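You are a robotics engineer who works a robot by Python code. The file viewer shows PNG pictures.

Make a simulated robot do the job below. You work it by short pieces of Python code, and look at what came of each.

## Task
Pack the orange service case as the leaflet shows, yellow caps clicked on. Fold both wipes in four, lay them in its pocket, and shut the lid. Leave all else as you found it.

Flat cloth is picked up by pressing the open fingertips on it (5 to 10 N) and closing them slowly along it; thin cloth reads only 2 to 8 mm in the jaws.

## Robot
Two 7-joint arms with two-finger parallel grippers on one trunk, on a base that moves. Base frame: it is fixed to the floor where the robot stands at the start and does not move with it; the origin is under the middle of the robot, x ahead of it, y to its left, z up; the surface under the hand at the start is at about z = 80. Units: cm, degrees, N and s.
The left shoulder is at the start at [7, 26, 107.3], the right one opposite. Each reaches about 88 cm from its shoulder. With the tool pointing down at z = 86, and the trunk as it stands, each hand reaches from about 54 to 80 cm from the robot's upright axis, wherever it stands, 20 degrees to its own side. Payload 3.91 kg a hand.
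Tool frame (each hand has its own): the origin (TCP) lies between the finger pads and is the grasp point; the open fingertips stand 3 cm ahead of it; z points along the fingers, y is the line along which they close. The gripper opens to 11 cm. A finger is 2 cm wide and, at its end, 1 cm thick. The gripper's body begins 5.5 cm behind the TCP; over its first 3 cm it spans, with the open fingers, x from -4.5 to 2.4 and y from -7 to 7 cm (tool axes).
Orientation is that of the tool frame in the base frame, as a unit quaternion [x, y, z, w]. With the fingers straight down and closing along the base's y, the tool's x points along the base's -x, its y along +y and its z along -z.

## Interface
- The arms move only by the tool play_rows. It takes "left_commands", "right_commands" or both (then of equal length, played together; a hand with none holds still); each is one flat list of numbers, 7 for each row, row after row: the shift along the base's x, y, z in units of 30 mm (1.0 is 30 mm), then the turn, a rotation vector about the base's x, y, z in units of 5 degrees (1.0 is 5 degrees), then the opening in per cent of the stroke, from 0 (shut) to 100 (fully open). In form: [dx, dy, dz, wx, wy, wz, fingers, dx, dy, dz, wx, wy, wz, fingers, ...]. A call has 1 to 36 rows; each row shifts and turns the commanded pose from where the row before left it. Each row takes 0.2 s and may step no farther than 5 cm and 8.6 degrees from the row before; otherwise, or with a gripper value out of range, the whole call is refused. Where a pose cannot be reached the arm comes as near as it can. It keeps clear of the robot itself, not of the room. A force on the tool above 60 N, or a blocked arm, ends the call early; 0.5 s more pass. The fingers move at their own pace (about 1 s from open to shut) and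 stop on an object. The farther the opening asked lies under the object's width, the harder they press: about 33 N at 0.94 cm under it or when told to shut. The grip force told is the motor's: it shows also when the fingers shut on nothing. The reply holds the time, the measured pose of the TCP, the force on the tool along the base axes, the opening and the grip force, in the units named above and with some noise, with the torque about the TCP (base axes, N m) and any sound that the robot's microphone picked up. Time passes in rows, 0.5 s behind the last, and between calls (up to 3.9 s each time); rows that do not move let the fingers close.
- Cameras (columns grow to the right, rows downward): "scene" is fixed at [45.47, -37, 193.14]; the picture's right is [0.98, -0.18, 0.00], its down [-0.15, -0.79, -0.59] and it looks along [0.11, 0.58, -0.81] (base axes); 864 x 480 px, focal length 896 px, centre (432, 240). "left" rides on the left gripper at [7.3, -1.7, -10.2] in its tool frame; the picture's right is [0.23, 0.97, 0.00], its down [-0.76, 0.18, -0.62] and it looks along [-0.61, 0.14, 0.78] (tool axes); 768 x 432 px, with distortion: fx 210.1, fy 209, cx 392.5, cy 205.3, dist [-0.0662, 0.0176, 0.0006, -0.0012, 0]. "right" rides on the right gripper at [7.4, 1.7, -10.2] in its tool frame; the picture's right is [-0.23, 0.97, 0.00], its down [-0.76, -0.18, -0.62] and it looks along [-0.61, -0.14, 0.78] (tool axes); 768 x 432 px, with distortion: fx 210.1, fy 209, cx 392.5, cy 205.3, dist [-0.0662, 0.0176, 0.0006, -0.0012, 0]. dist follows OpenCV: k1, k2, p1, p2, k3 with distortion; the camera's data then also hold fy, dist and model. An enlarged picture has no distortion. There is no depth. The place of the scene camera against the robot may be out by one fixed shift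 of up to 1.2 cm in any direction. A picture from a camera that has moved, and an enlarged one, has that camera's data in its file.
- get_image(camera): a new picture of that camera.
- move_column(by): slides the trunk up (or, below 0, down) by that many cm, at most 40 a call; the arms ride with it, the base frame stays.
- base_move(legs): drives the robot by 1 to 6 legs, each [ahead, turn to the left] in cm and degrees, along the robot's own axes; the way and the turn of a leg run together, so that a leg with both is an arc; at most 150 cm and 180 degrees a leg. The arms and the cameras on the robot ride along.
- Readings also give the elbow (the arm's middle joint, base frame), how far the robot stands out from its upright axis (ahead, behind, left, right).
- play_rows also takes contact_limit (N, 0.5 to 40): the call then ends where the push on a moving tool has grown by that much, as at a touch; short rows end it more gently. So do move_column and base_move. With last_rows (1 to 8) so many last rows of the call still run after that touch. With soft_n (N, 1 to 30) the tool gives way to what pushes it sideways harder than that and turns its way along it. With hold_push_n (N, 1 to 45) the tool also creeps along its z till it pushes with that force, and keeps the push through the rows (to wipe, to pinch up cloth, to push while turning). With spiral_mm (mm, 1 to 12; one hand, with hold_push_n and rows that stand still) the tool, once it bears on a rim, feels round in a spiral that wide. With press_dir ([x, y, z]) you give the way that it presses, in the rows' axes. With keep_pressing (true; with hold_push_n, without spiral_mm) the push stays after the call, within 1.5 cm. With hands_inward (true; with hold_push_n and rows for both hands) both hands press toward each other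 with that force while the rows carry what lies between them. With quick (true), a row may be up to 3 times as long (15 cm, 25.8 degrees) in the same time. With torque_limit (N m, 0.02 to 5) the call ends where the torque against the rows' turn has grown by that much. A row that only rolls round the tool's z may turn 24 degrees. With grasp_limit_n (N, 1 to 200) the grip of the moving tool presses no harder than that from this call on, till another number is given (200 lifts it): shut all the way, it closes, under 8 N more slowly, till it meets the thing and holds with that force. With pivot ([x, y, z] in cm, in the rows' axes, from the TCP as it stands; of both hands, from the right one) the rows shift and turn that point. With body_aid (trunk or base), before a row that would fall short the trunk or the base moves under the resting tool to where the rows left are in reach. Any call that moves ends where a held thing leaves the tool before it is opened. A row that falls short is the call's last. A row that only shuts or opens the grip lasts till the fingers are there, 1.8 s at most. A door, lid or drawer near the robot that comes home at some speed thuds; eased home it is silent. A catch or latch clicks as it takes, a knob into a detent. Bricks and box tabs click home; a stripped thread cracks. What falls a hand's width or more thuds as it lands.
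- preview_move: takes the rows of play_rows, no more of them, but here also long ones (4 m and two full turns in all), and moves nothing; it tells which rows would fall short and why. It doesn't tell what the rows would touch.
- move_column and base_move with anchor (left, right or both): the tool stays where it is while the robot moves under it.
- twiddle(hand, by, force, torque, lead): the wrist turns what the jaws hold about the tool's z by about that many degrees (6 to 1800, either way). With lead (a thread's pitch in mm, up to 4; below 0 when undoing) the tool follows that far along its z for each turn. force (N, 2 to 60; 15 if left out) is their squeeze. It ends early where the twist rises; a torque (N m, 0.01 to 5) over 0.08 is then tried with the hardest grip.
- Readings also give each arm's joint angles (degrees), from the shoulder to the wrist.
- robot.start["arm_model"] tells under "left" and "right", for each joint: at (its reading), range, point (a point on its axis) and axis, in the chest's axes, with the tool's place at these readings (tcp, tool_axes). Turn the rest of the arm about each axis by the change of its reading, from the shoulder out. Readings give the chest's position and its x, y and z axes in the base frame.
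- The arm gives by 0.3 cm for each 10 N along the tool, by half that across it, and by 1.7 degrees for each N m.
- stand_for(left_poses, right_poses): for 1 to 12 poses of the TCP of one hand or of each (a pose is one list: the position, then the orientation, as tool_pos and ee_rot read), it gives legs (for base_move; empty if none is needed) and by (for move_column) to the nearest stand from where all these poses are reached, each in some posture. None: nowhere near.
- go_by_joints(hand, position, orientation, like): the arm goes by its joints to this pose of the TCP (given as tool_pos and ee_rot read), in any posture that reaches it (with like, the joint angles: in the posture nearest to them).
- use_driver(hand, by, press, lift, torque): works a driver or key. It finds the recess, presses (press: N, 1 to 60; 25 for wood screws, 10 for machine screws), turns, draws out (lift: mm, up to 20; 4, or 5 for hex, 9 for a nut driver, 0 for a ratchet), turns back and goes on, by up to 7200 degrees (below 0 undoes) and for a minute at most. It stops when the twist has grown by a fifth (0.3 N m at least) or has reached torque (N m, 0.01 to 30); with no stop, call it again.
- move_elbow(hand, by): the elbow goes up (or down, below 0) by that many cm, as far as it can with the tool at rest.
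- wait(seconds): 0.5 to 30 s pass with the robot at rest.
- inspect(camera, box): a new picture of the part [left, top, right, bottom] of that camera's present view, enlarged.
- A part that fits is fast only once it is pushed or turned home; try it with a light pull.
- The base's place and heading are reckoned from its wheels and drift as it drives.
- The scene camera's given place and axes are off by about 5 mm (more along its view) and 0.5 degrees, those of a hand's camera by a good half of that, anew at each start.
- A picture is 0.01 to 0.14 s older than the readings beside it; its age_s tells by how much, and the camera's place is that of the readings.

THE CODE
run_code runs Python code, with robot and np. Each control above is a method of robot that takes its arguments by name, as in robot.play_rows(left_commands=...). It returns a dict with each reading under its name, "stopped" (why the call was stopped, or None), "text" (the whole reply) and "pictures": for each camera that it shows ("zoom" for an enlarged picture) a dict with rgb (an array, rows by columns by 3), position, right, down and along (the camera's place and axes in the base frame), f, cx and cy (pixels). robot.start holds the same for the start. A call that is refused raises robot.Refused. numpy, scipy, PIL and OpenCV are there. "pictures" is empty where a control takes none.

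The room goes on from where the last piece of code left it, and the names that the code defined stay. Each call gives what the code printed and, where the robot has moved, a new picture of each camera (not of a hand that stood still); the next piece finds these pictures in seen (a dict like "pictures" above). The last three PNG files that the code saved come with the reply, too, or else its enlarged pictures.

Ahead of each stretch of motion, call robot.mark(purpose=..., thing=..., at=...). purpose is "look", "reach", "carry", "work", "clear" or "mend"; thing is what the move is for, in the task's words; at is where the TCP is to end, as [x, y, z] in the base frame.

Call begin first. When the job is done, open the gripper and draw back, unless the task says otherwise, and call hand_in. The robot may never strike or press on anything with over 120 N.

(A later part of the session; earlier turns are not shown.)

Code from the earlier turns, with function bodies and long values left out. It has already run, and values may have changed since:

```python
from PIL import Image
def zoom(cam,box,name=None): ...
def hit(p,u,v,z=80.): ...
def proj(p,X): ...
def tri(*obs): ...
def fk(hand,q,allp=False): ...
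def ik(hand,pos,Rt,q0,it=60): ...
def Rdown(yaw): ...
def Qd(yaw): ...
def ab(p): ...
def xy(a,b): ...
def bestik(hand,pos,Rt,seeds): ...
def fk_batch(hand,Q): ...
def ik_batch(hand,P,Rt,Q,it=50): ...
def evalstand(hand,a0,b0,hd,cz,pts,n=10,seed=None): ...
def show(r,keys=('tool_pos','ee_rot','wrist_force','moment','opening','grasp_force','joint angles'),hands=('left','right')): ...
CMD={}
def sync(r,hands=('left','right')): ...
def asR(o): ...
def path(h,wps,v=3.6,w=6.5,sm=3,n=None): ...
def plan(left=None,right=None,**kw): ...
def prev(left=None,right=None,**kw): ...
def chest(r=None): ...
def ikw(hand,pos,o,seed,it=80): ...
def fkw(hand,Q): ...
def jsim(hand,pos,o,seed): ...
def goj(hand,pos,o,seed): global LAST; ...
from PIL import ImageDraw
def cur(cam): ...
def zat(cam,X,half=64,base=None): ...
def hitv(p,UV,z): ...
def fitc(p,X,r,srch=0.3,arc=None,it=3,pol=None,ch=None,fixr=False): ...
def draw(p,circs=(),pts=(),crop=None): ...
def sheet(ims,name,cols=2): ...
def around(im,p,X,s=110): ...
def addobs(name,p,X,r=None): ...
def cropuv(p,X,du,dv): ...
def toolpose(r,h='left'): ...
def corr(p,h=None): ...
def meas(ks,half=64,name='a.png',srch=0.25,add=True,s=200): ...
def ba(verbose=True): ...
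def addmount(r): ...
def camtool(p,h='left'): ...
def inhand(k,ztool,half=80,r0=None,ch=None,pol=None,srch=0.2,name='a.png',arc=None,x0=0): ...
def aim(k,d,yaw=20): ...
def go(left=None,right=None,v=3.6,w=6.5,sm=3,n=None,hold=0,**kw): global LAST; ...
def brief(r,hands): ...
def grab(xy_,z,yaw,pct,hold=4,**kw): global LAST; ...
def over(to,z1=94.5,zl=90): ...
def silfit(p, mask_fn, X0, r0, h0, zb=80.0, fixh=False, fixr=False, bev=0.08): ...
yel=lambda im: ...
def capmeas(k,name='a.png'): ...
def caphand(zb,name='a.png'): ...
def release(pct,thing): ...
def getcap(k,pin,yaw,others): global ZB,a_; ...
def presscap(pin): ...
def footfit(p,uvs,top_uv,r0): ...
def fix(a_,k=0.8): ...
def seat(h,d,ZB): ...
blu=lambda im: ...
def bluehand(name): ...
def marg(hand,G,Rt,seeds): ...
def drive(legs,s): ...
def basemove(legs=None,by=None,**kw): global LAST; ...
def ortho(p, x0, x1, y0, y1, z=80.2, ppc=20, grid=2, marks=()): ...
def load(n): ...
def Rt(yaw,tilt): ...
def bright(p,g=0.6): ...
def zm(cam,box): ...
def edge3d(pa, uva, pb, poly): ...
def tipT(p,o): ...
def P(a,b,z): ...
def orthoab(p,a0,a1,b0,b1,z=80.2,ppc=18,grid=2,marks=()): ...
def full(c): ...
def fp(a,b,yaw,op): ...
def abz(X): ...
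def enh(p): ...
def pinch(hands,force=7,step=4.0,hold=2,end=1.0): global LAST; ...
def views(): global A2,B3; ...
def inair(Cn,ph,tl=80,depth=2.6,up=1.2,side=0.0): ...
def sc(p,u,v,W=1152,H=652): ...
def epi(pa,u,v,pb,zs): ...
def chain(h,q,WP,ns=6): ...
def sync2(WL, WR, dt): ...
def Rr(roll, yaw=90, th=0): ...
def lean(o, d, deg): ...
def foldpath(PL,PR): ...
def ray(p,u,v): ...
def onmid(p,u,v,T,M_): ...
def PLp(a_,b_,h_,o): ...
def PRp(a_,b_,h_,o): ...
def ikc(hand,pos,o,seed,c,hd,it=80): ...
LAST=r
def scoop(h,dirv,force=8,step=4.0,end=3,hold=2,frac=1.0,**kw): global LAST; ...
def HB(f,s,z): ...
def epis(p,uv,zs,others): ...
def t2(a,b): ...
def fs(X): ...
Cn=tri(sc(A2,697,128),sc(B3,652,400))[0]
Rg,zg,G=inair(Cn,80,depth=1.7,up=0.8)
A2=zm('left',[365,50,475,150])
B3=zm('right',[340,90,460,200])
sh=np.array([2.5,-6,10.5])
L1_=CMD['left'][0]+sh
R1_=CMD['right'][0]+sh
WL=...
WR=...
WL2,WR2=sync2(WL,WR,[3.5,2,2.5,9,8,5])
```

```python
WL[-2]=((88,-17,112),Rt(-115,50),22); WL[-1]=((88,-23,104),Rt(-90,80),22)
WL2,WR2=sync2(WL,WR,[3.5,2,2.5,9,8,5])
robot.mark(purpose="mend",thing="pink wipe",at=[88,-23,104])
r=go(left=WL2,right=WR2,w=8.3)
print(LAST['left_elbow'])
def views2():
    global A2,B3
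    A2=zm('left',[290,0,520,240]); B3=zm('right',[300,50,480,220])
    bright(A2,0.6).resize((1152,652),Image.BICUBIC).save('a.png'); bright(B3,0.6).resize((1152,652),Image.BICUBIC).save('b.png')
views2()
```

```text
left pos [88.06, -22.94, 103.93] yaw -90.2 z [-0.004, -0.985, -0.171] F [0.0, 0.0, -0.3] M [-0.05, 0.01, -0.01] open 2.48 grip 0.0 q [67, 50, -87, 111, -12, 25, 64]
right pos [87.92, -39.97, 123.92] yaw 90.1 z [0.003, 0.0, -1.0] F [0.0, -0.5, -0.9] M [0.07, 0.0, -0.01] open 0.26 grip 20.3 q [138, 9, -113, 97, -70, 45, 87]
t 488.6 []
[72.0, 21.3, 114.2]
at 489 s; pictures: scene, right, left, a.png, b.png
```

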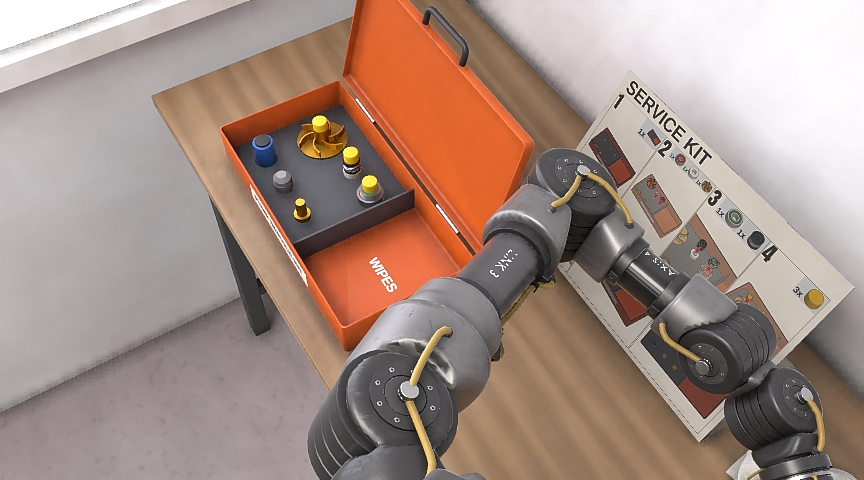

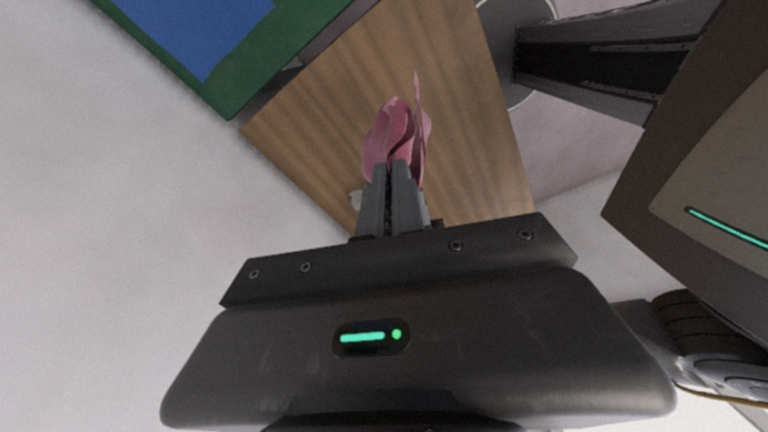

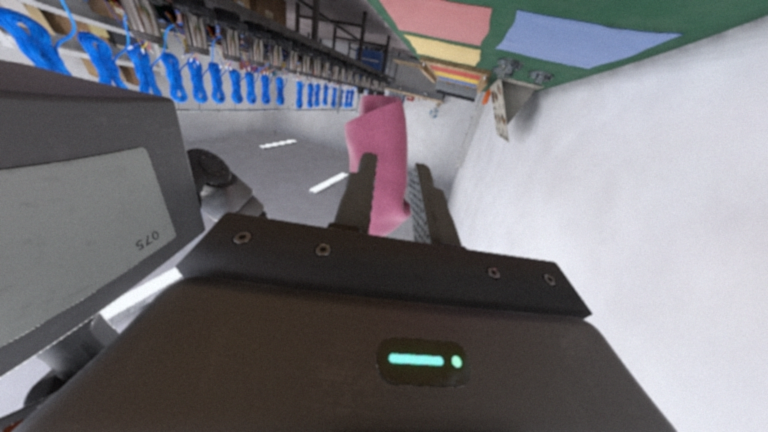

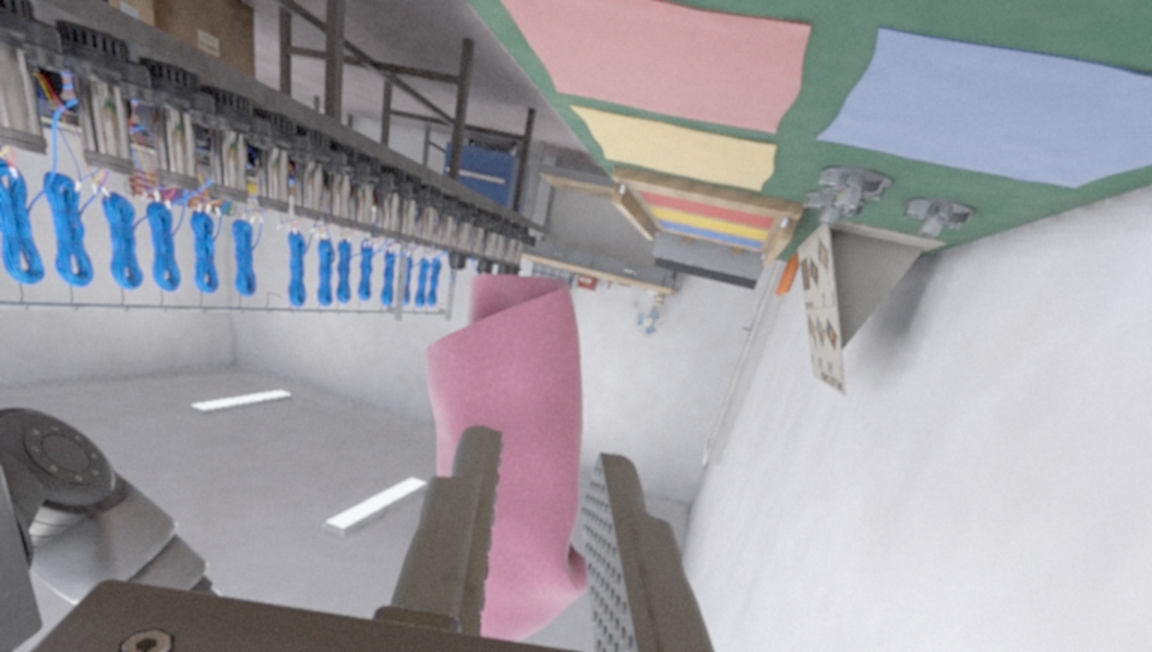

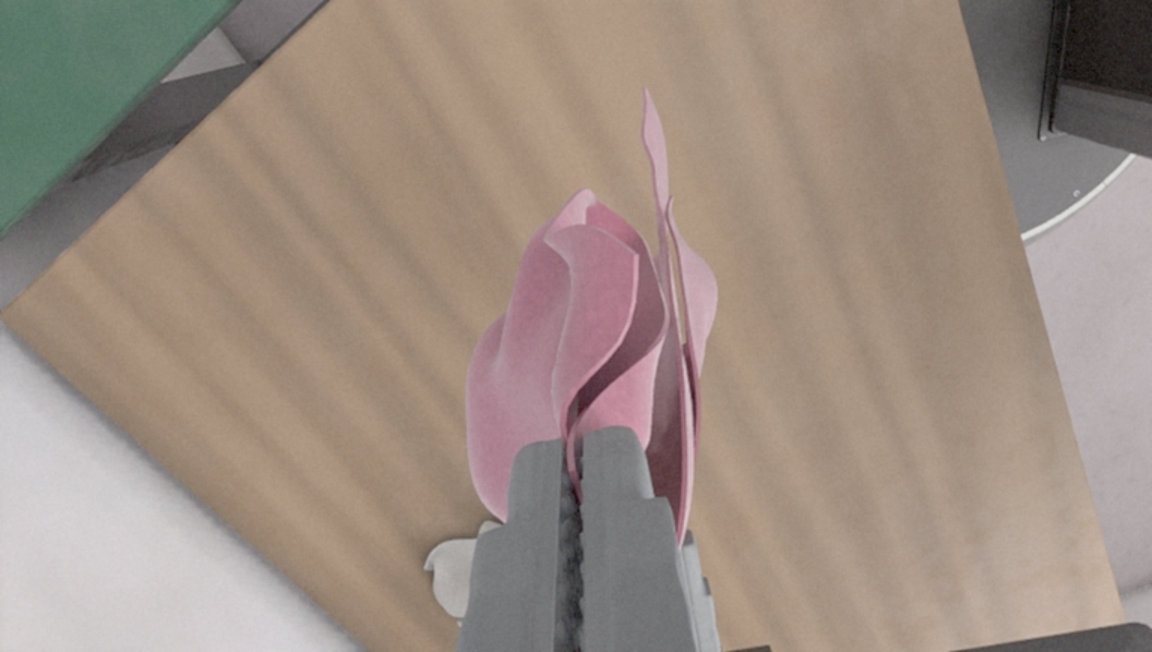

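```python
robot.mark(purpose="mend",thing="pink wipe",at=[88,-40,124])
CMD['right'][0]=np.array([88,-40,124.05])
r=go(right=[(None,180),(None,262)],w=16,sm=3,hold=2)
views2()
```

```text
right pos [87.92, -39.93, 123.85] yaw -98.0 z [-0.003, 0.0, -1.0] F [0.0, -0.5, -0.7] M [0.08, 0.0, -0.02] open 0.26 grip 19.7 q [147, 5, -128, 100, -49, 51, -78]
t 492.6 []
at 493 s; pictures: scene, right, a.png, b.png
```

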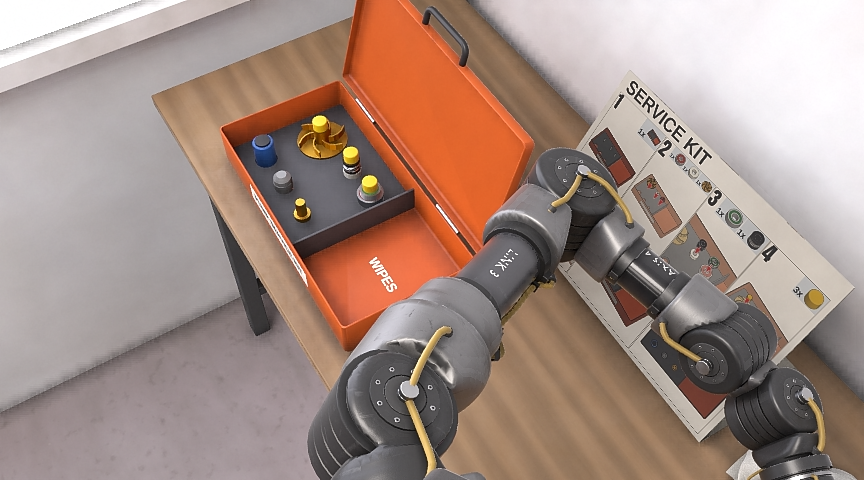

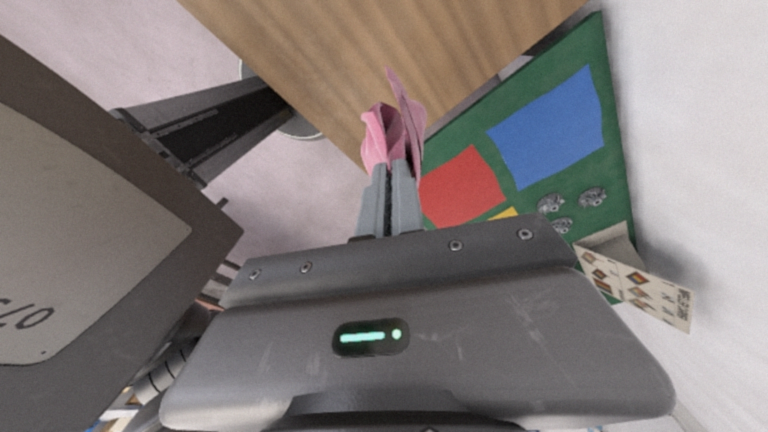

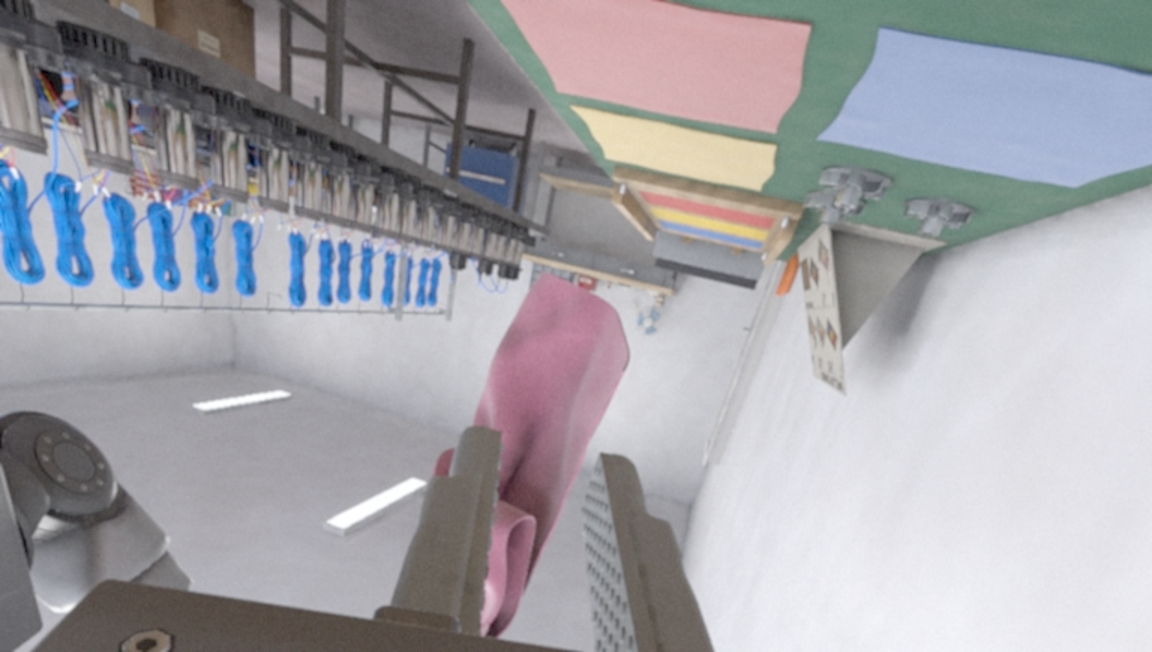

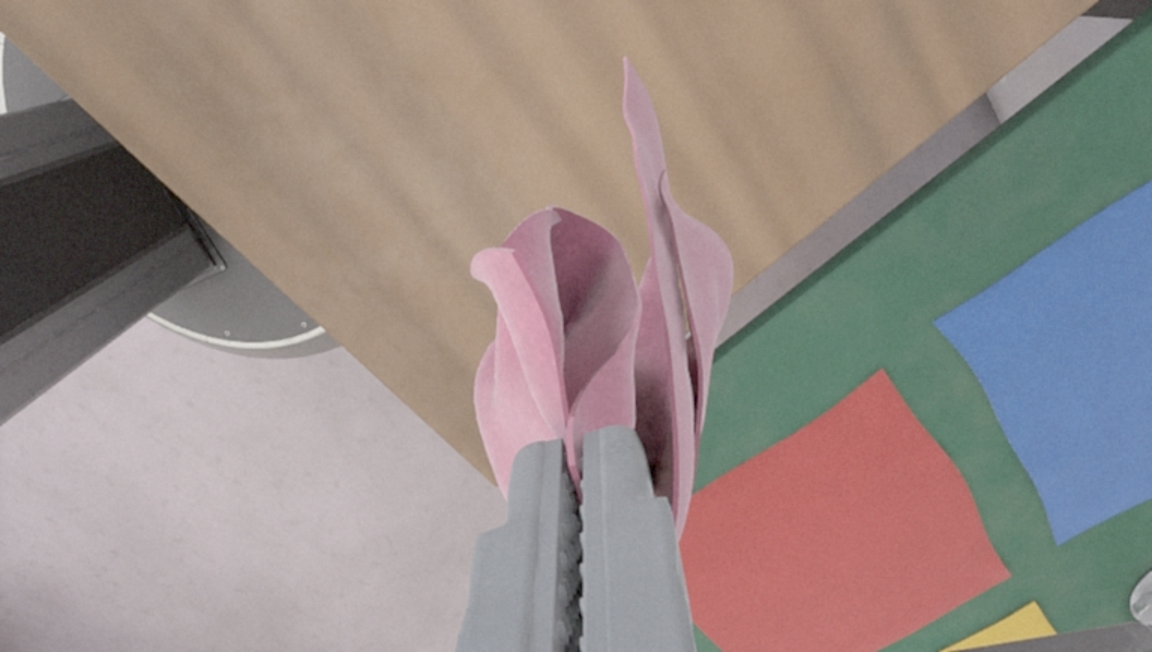

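```python
H=np.array([88,-40,121.]); fdir=np.array([0,-1.,0]); sdir=np.array([-1.,0,0])
A3=zm('left',[340,70,460,245]); 
im=bright(A3,0.55).resize((1152,652),Image.BICUBIC); d_=ImageDraw.Draw(im)
for uv,col in (((625,58),(0,255,0)),((665,172),(0,0,255)),((513,250),(255,255,0)),((553,208),(0,255,255)),((733,275),(255,0,0))):
    o=[]
    for z in (118,116,114,112,110,107,104,101,98):
        X=hit(*sc(B3,*uv),z); a_,b_=proj(A3,X)*1.5; d_.ellipse([a_-3,b_-3,a_+3,b_+3],outline=col,width=2); d_.text((a_+5,b_-5),str(z),fill=col); o.append(np.round(X,1).tolist())
    print(uv,o[::2])
im.save('a.png')
Sc=zm('scene',[700,380,864,480]) if False else None
```

```text
(625, 58) [[90.9, -33.8, 118.0], [91.0, -34.1, 114.0], [91.1, -34.4, 110.0], [91.2, -34.9, 104.0], [91.3, -35.3, 98.0]]
(665, 172) [[91.1, -35.8, 118.0], [91.2, -36.6, 114.0], [91.3, -37.3, 110.0], [91.5, -38.5, 104.0], [91.6, -39.7, 98.0]]
(513, 250) [[87.8, -36.0, 118.0], [87.1, -36.8, 114.0], [86.4, -37.7, 110.0], [85.4, -38.9, 104.0], [84.4, -40.2, 98.0]]
(553, 208) [[88.9, -35.6, 118.0], [88.4, -36.3, 114.0], [88.0, -37.1, 110.0], [87.4, -38.2, 104.0], [86.7, -39.3, 98.0]]
(733, 275) [[91.8, -38.1, 118.0], [92.1, -39.4, 114.0], [92.4, -40.7, 110.0], [92.8, -42.7, 104.0], [93.3, -44.7, 98.0]]
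at 497 s; pictures: a.png
```

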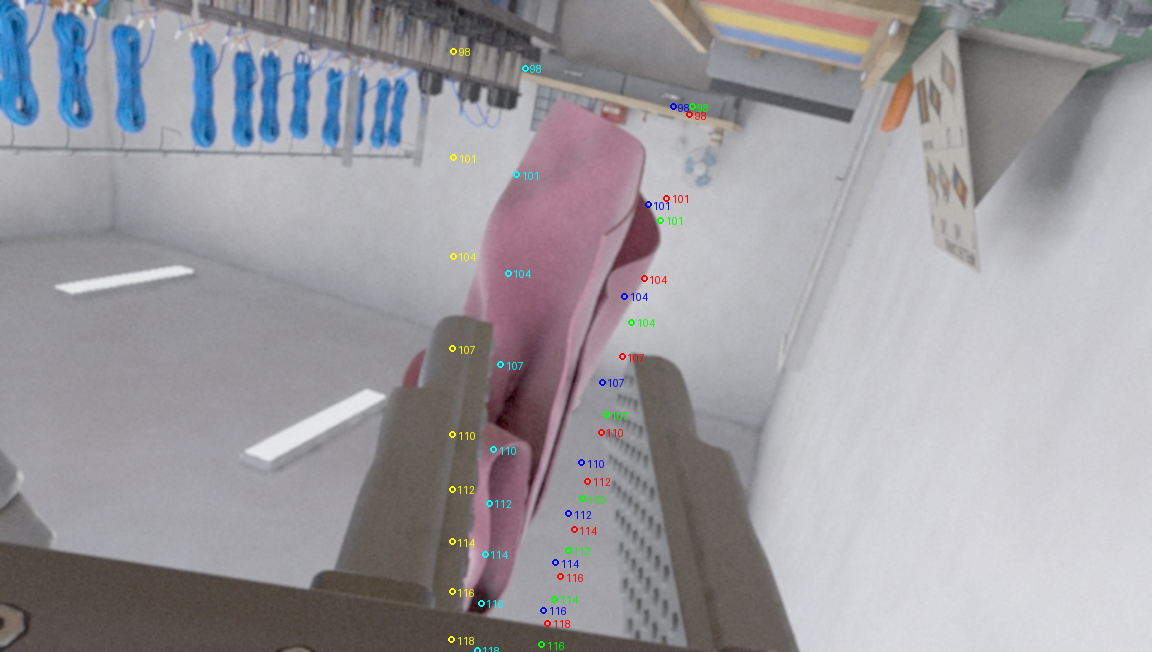

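```python
B3=zm('right',[340,55,460,190]); A3=zm('left',[340,70,460,245])
bright(A3,0.55).resize((1152,652),Image.BICUBIC).save('a.png'); bright(B3,0.6).resize((1152,652),Image.BICUBIC).save('b.png')
A4=zm('left',[375,90,440,170]); bright(A4,0.55).resize((1152,652),Image.BICUBIC).save('c.png')
```

```text
at 497 s; pictures: a.png, b.png, c.png
```

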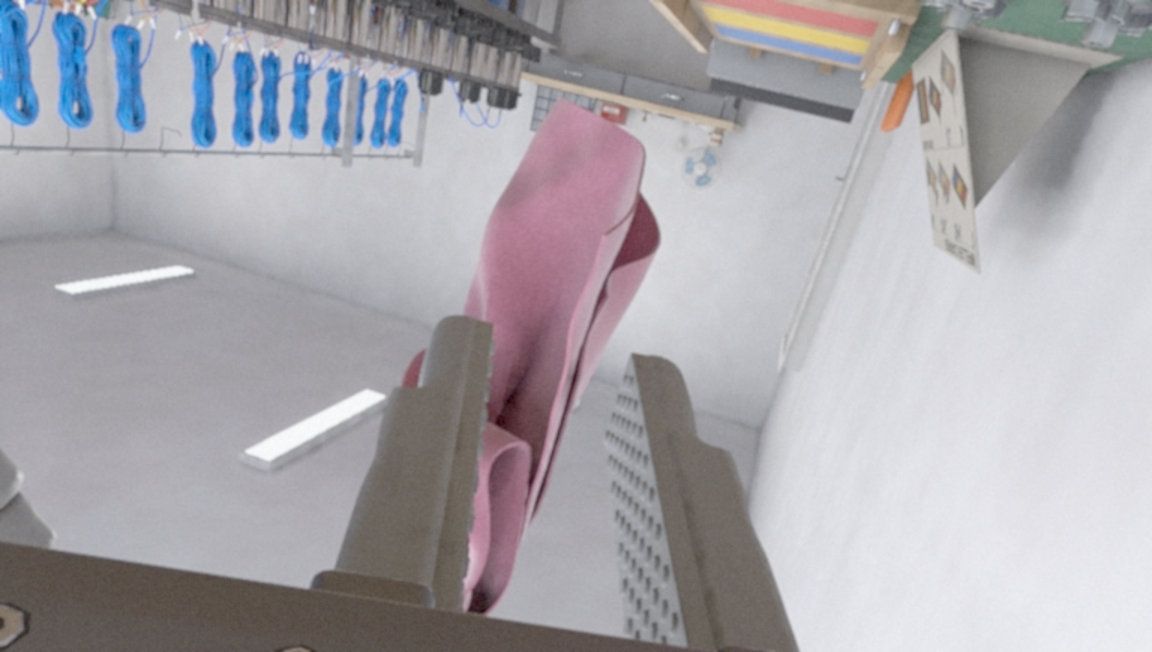

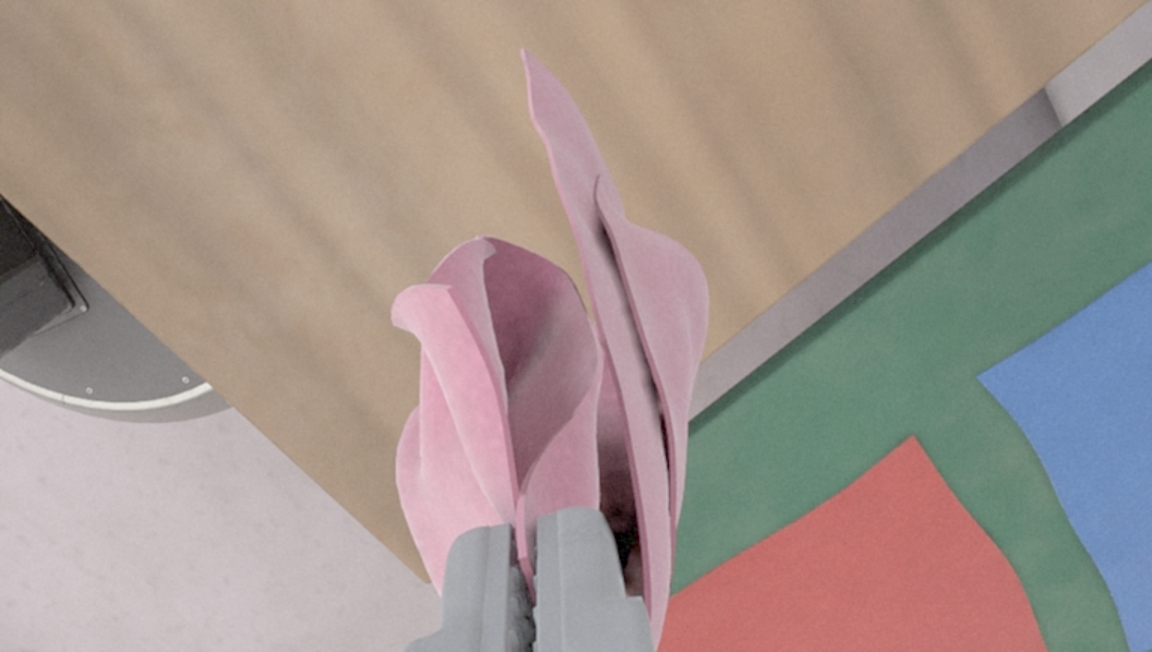

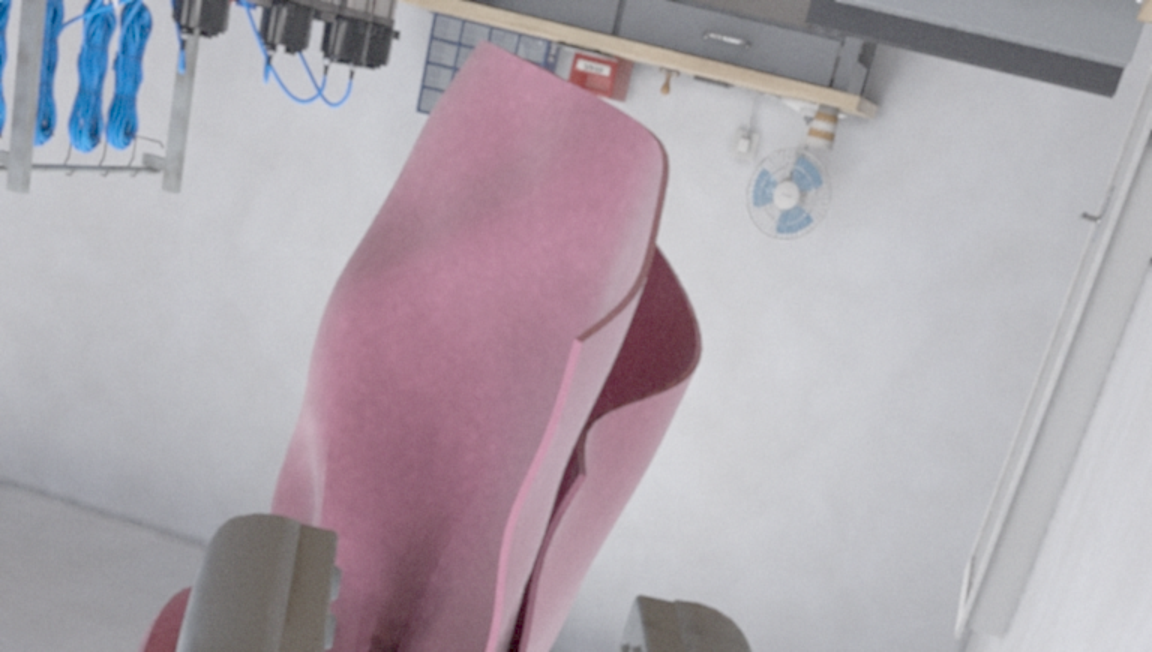

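```python
IF_=tri(sc(B3,524,48),sc(A4,580,341)); OF_=tri(sc(B3,598,176),sc(A4,584,472)); print(IF_,OF_)
print(tri(sc(B3,708,290),sc(A4,700,350)), tri(sc(B3,490,240),sc(A3,528,447)))
for uv in ((447,287),(395,305)):
    for z in (119,117,115,113,111):
        X=hit(*sc(B3,*uv),z); print(uv,np.round(X,1),np.round(proj(A3,X)*1.5))
print(tri(sc(B3,600,160),sc(A4,643,280)),tri(sc(B3,530,110),sc(A4,545,440)))
```

```text
(array([ 89.63, -34.47, 101.67]), [0.08142889955278095, 0.08142889955277614]) (array([ 90.6 , -37.78, 103.97]), [0.13029110416288475, 0.13029110416289125])
(array([ 92.79, -42.25, 102.38]), [0.1382035611957517, 0.13820356119578764]) (array([ 88.46, -37.1 , 109.76]), [0.7303856828055196, 0.7303856828054758])
(447, 287) [ 88.  -35.8 119. ] [451. 663.]
(447, 287) [ 87.6 -36.2 117. ] [451. 616.]
(447, 287) [ 87.3 -36.6 115. ] [451. 567.]
(447, 287) [ 86.9 -37.1 113. ] [451. 516.]
(447, 287) [ 86.6 -37.5 111. ] [451. 462.]
(395, 305) [ 87.1 -35.8 119. ] [430. 661.]
(395, 305) [ 86.7 -36.2 117. ] [427. 613.]
(395, 305) [ 86.2 -36.6 115. ] [424. 563.]
(395, 305) [ 85.8 -37.  113. ] [420. 511.]
(395, 305) [ 85.3 -37.4 111. ] [417. 457.]
(array([ 90.77, -37.89, 101.09]), [0.1239046707075237, 0.12390467070749261]) (array([ 89.49, -35.72, 103.24]), [0.2478128530994408, 0.2478128530994456])
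at 497 s; pictures: none, as the robot has not moved
```

```python
Cn=np.array([87.4,-36.3,116.5])
Rg,zg,G=inair(Cn,-90,depth=1.6,up=0.3)
robot.mark(purpose="mend",thing="pink wipe",at=[float(x) for x in G])
r=prev(left=[(G-5*zg,Rg,16)])
if 'every row' in r['text']:
    r=go(left=[(G-5*zg,Rg,16)],v=3)
    B3=zm('right',[330,55,470,190]); A3=zm('left',[340,90,460,230])
    bright(A3,0.55).resize((1152,652),Image.BICUBIC).save('a.png'); bright(B3,0.6).resize((1152,652),Image.BICUBIC).save('b.png')
```

```text
{'left': 7} every row is in reach
left pos [87.39, -30.02, 118.18] yaw -90.1 z [-0.001, -0.985, -0.174] F [0.2, -0.1, -0.5] M [-0.07, 0.02, -0.04] open 1.85 grip 0.1 q [81, 43, -80, 119, -18, 13, 84]
t 498.9 []
at 499 s; pictures: scene, left, a.png, b.png
```

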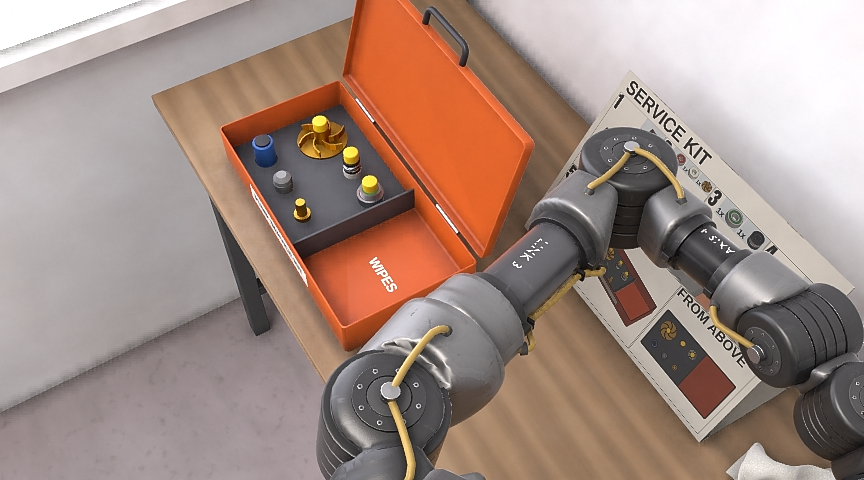

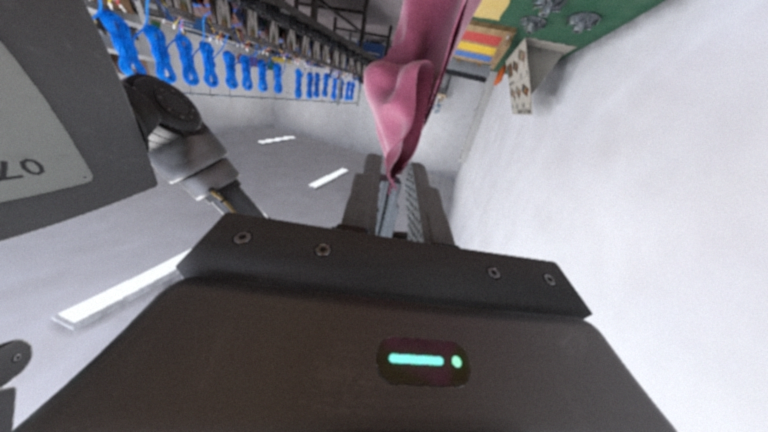

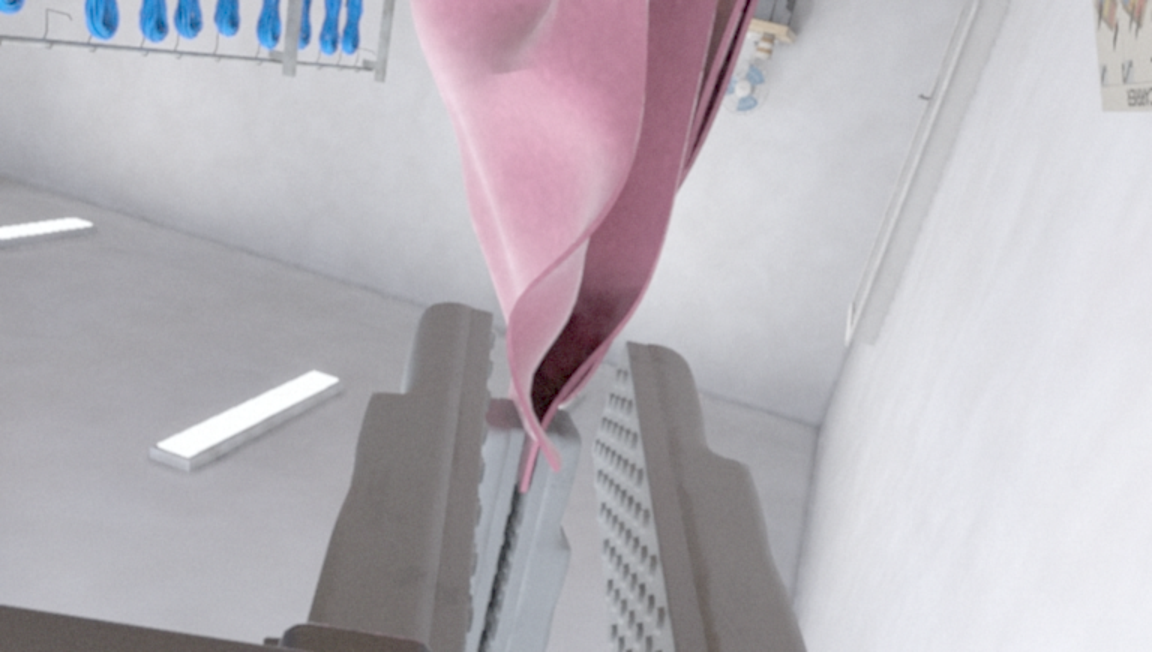

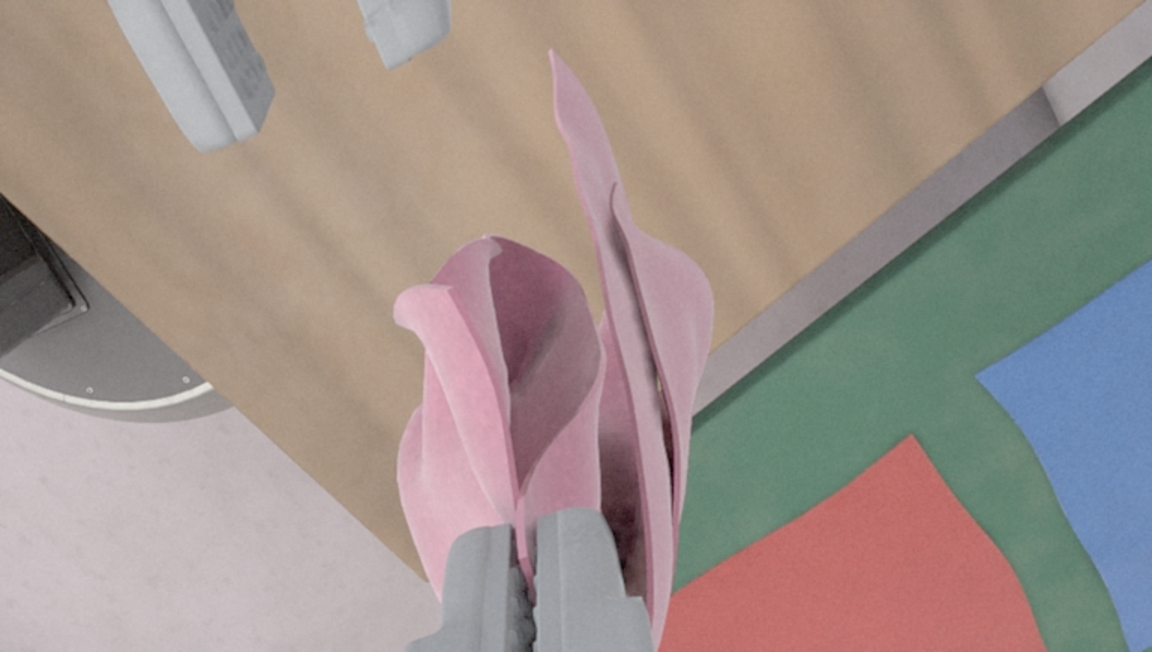

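```python
print(tri(sc(B3,447,287),sc(A3,557,468)), tri(sc(B3,397,305),sc(A3,512,320)), tri(sc(B3,522,560),sc(A3,524,490)))
print(tri(sc(B3,600,370),sc(A3,660,250)),tri(sc(B3,530,470),sc(A3,565,395)),tri(sc(B3,495,255),sc(A3,640,130)))
```

```text
(array([ 88.31, -35.65, 120.1 ]), [0.1578806893104231, 0.15788068931043525]) (array([ 86.95, -36.14, 117.6 ]), [0.12298608768293938, 0.12298608768295735]) (array([ 88.18, -38.94, 122.23]), [0.17452964027736523, 0.17452964027736698])
(array([ 89.73, -38.78, 116.26]), [0.1863955961223173, 0.18639559612229456]) (array([ 88.45, -38.73, 119.71]), [0.26979450204891553, 0.26979450204890426]) (array([ 88.41, -36.7 , 114.04]), [0.19010566541060328, 0.19010566541058752])
at 499 s; pictures: none, as the robot has not moved
```

```python
G=np.array([87.55,-37.7,118.4])-3*zg
robot.mark(purpose="mend",thing="pink wipe",at=[float(x) for x in G])
r=go(left=[(G-3*zg,Rg,26),(G,Rg,26)],v=1.5,sm=2)
r=go(left=[(None,None,0)],sm=1,n=1,grasp_limit_n=30)
r=go(right=[(None,None,0)],sm=1,n=1,grasp_limit_n=6)
r=go(left=[(G+np.array([-0.8,1.8,-1.8]),Rg,0)],v=0.6,sm=2)
B3=zm('right',[330,55,470,190]); A3=zm('left',[340,90,460,230])
bright(A3,0.55).resize((1152,652),Image.BICUBIC).save('a.png'); bright(B3,0.6).resize((1152,652),Image.BICUBIC).save('b.png')
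print(LAST['right_opening'],LAST['right_grasp_force'])
```

```text
left pos [87.56, -34.75, 118.91] yaw -90.3 z [-0.005, -0.985, -0.172] F [0.2, -0.3, -0.3] M [-0.05, 0.02, -0.04] open 2.97 grip 0.1 q [82, 36, -79, 117, -19, 8, 85]
t 500.9 []
left pos [87.59, -34.76, 118.9] yaw -90.2 z [-0.004, -0.985, -0.171] F [0.2, -0.4, -0.3] M [-0.03, 0.02, -0.04] open 0.2 grip 33.4 q [82, 36, -79, 117, -19, 8, 85]
t 501.8 []
right pos [87.96, -40.0, 123.88] yaw -98.1 z [-0.003, 0.0, -1.0] F [0.2, -0.6, -0.5] M [0.08, 0.03, 0.0] open 0.26 grip 7.4 q [147, 5, -128, 100, -49, 51, -78]
t 502.5 []
left pos [86.74, -32.92, 117.13] yaw -90.2 z [-0.004, -0.985, -0.171] F [0.2, -0.5, 0.0] M [0.0, 0.02, -0.04] open 0.2 grip 32.7 q [80, 39, -79, 119, -18, 9, 83]
t 504.2 []
0.2 4.5
at 505 s; pictures: scene, left, a.png, b.png
```

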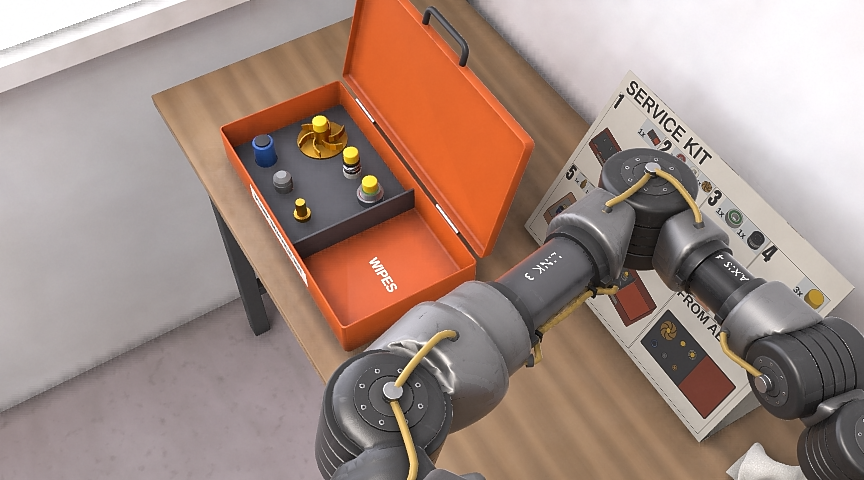

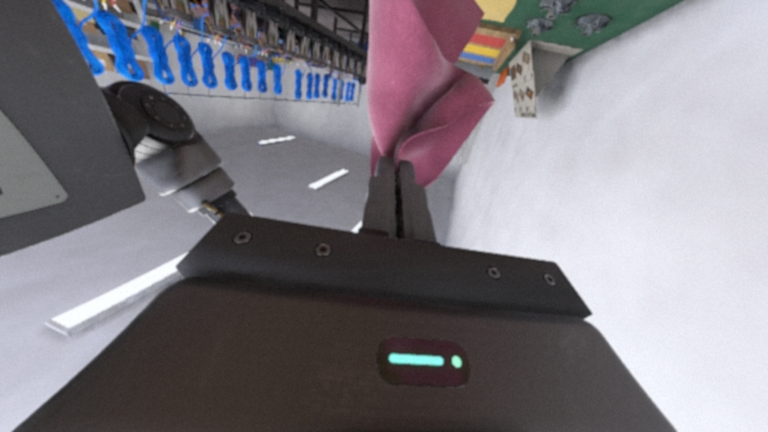

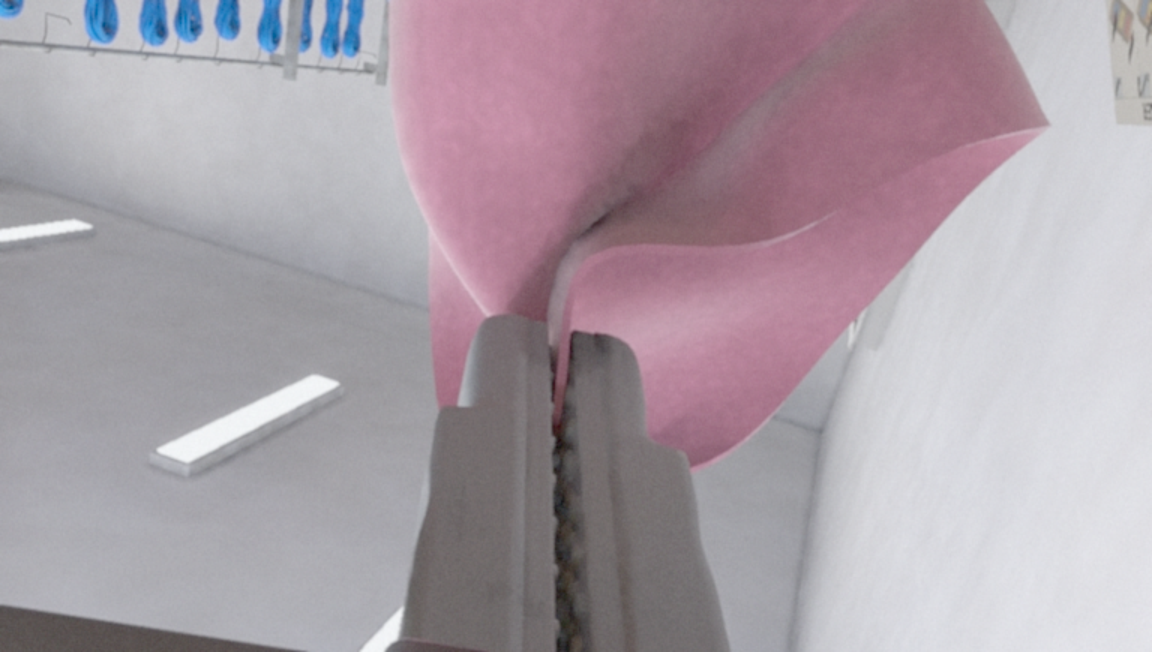

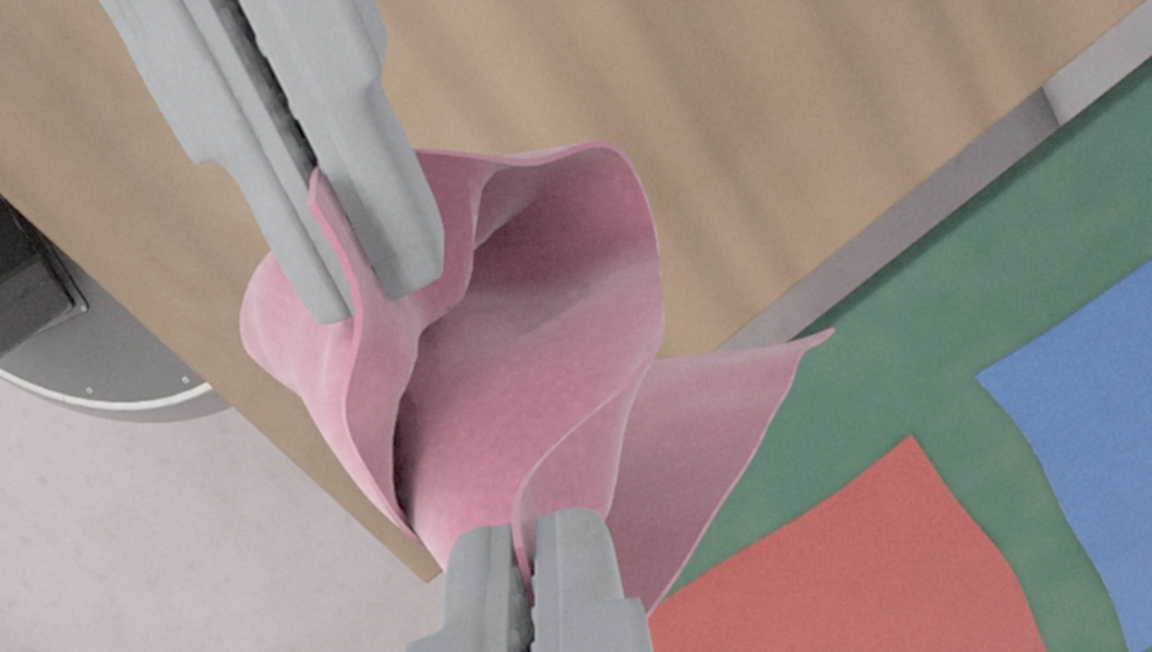

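```python
robot.mark(purpose="mend",thing="pink wipe",at=[86,-23,104])
r=go(left=[((84,-25.5,109),Rg,0),((84,-25.5,106),Rg,20,1.5),((86,-22,104),Rg,22,2)],right=[(None,None,0)],sm=2,hold=3,grasp_limit_n=25)
robot.get_image(camera='left')
B3=zm('right',[310,45,490,200]); A3=zm('left',[320,10,480,245])
bright(A3,0.55).resize((1152,652),Image.BICUBIC).save('a.png'); bright(B3,0.6).resize((1152,652),Image.BICUBIC).save('b.png')
```

```text
left pos [85.96, -21.95, 103.98] yaw -90.0 z [0.0, -0.986, -0.169] F [0.1, -0.5, -0.4] M [-0.06, 0.01, -0.03] open 2.31 grip 0.1 q [66, 53, -87, 116, -12, 24, 63]
right pos [87.97, -39.97, 123.87] yaw -98.1 z [-0.003, 0.0, -1.0] F [-0.1, -0.5, -0.7] M [0.08, 0.0, 0.02] open 0.17 grip 33.2 q [147, 5, -128, 100, -49, 51, -78]
t 507.7 []
at 509 s; pictures: scene, left, a.png, b.png
```

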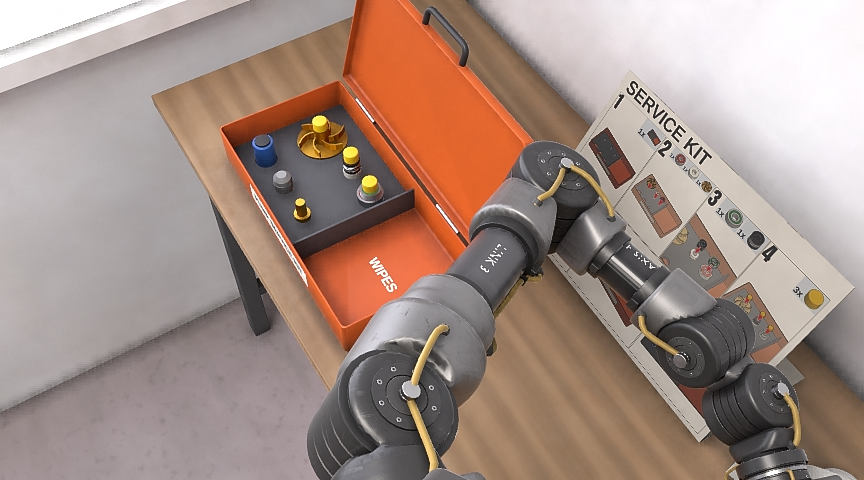

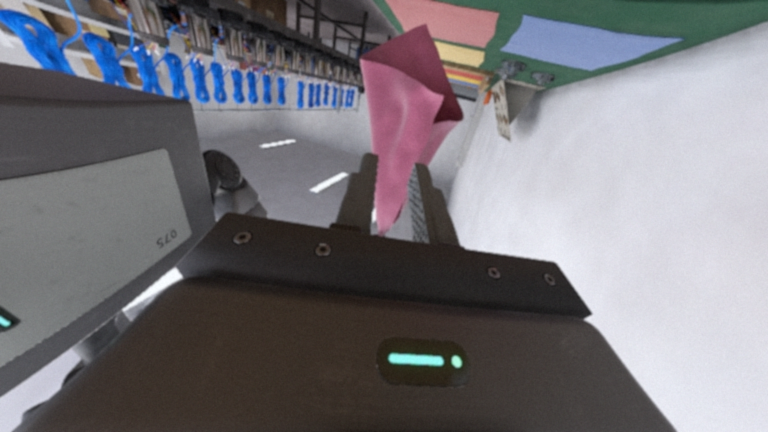

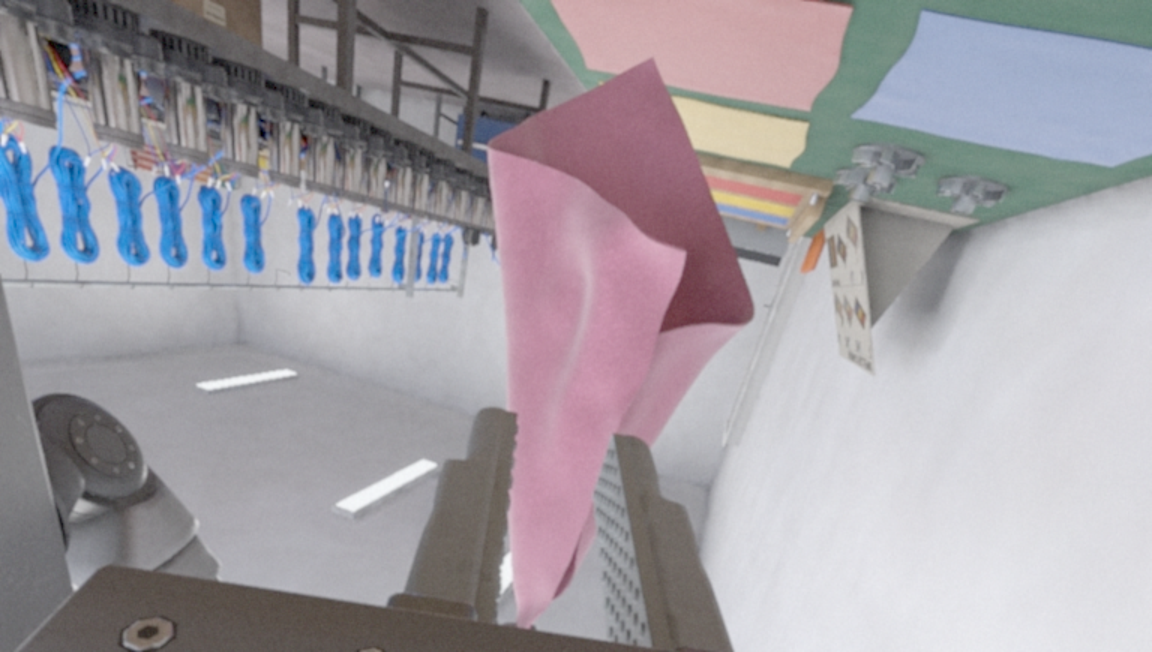

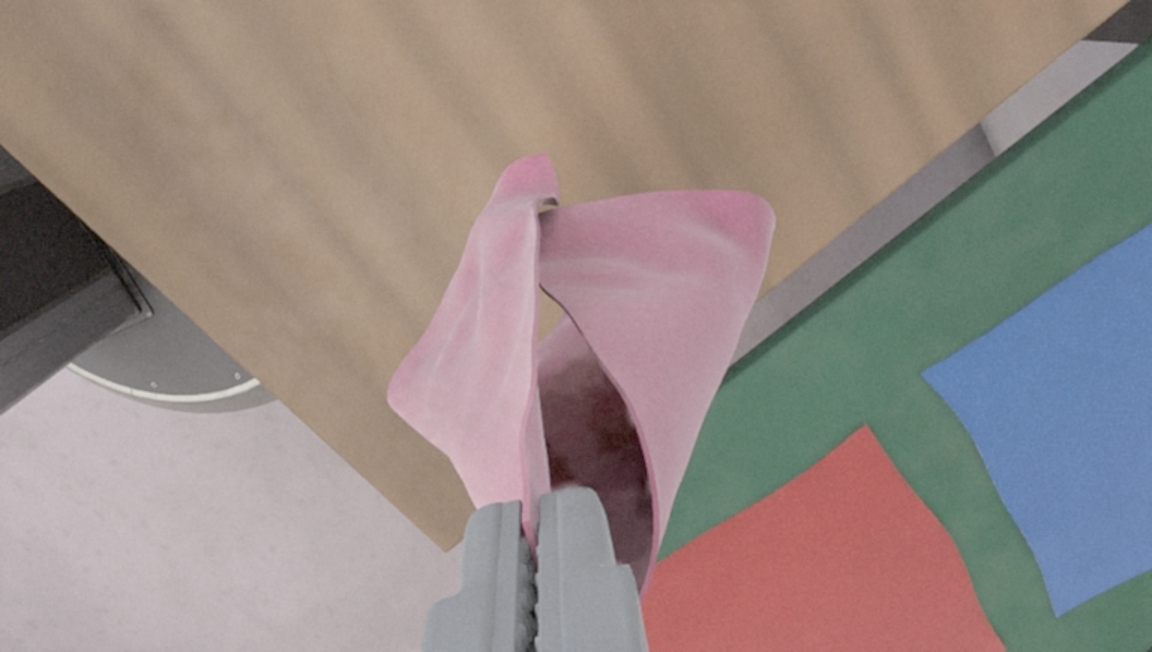

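```python
tp=np.array([88,-42,121.])
for tl_ in (-50,-42,-35):
    WR=[(tipT([88,-41,121],Rt(205,0)),Rt(205,0)),(tipT(tp,Rt(140,-12)),Rt(140,-12)),(tipT(tp,Rt(90,tl_)),Rt(90,tl_))]
    r=prev(right=WR,w=8.3); chain('right',np.array(LAST['right_joint angles']),WR,4)
    if 'every row' in r['text']: break
```

```text
{'right': 25} right hand would fall short: row 22, 23, 24 (row 22: the arm would meet the robot's body; short by 0.3 cm and 8.0 degrees; no clear posture reaches the last pose from here; it does with the tool turned by [30.0, 0.0, 0.0] degrees about the base axes; with body_aid the robot looks for a place from which the rows are in reach)
   right [ 88. -41. 124.] [143, 9, -121, 99, -60, 48, -26] 0.0 23.9
   right [ 87.5 -41.6 123.9] [147, 5, -121, 105, -63, 40, 43] 0.0 21.5
   right [ 88.  -39.7 122.9] [143, -23, -147, 78, -84, 63, 55] 7.33 0.0
{'right': 24} right hand would fall short: row 22, 23 (row 22: the arm would meet the robot's body; short by 0.3 cm and 8.0 degrees; no clear posture reaches the last pose from here; it does with the base 20.0 cm ahead and 0.0 to the left; it does with the tool turned by [15.0, 0.0, 0.0] degrees about the base axes; with body_aid the robot looks for a place from which the rows are in reach)
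   right [ 88. -41. 124.] [143, 9, -121, 99, -60, 48, -26] 0.0 23.9
   right [ 87.5 -41.6 123.9] [147, 5, -121, 105, -63, 40, 43] 0.0 21.5
   right [ 88.  -40.  123.2] [144, -23, -143, 81, -84, 61, 60] 3.96 0.0
{'right': 24} right hand would fall short: row 23 (row 23: the arm would meet the robot's body; short by 0.1 cm and 5.0 degrees; the last pose is in reach with the trunk moved by 10.0 cm; with body_aid the robot looks for a place from which the rows are in reach)
   right [ 88. -41. 124.] [143, 9, -121, 99, -60, 48, -26] 0.0 23.9
   right [ 87.5 -41.6 123.9] [147, 5, -121, 105, -63, 40, 43] 0.0 21.5
   right [ 88.  -40.3 123.5] [147, -23, -140, 85, -78, 61, 68] 0.52 0.0
at 514 s; pictures: scene
```

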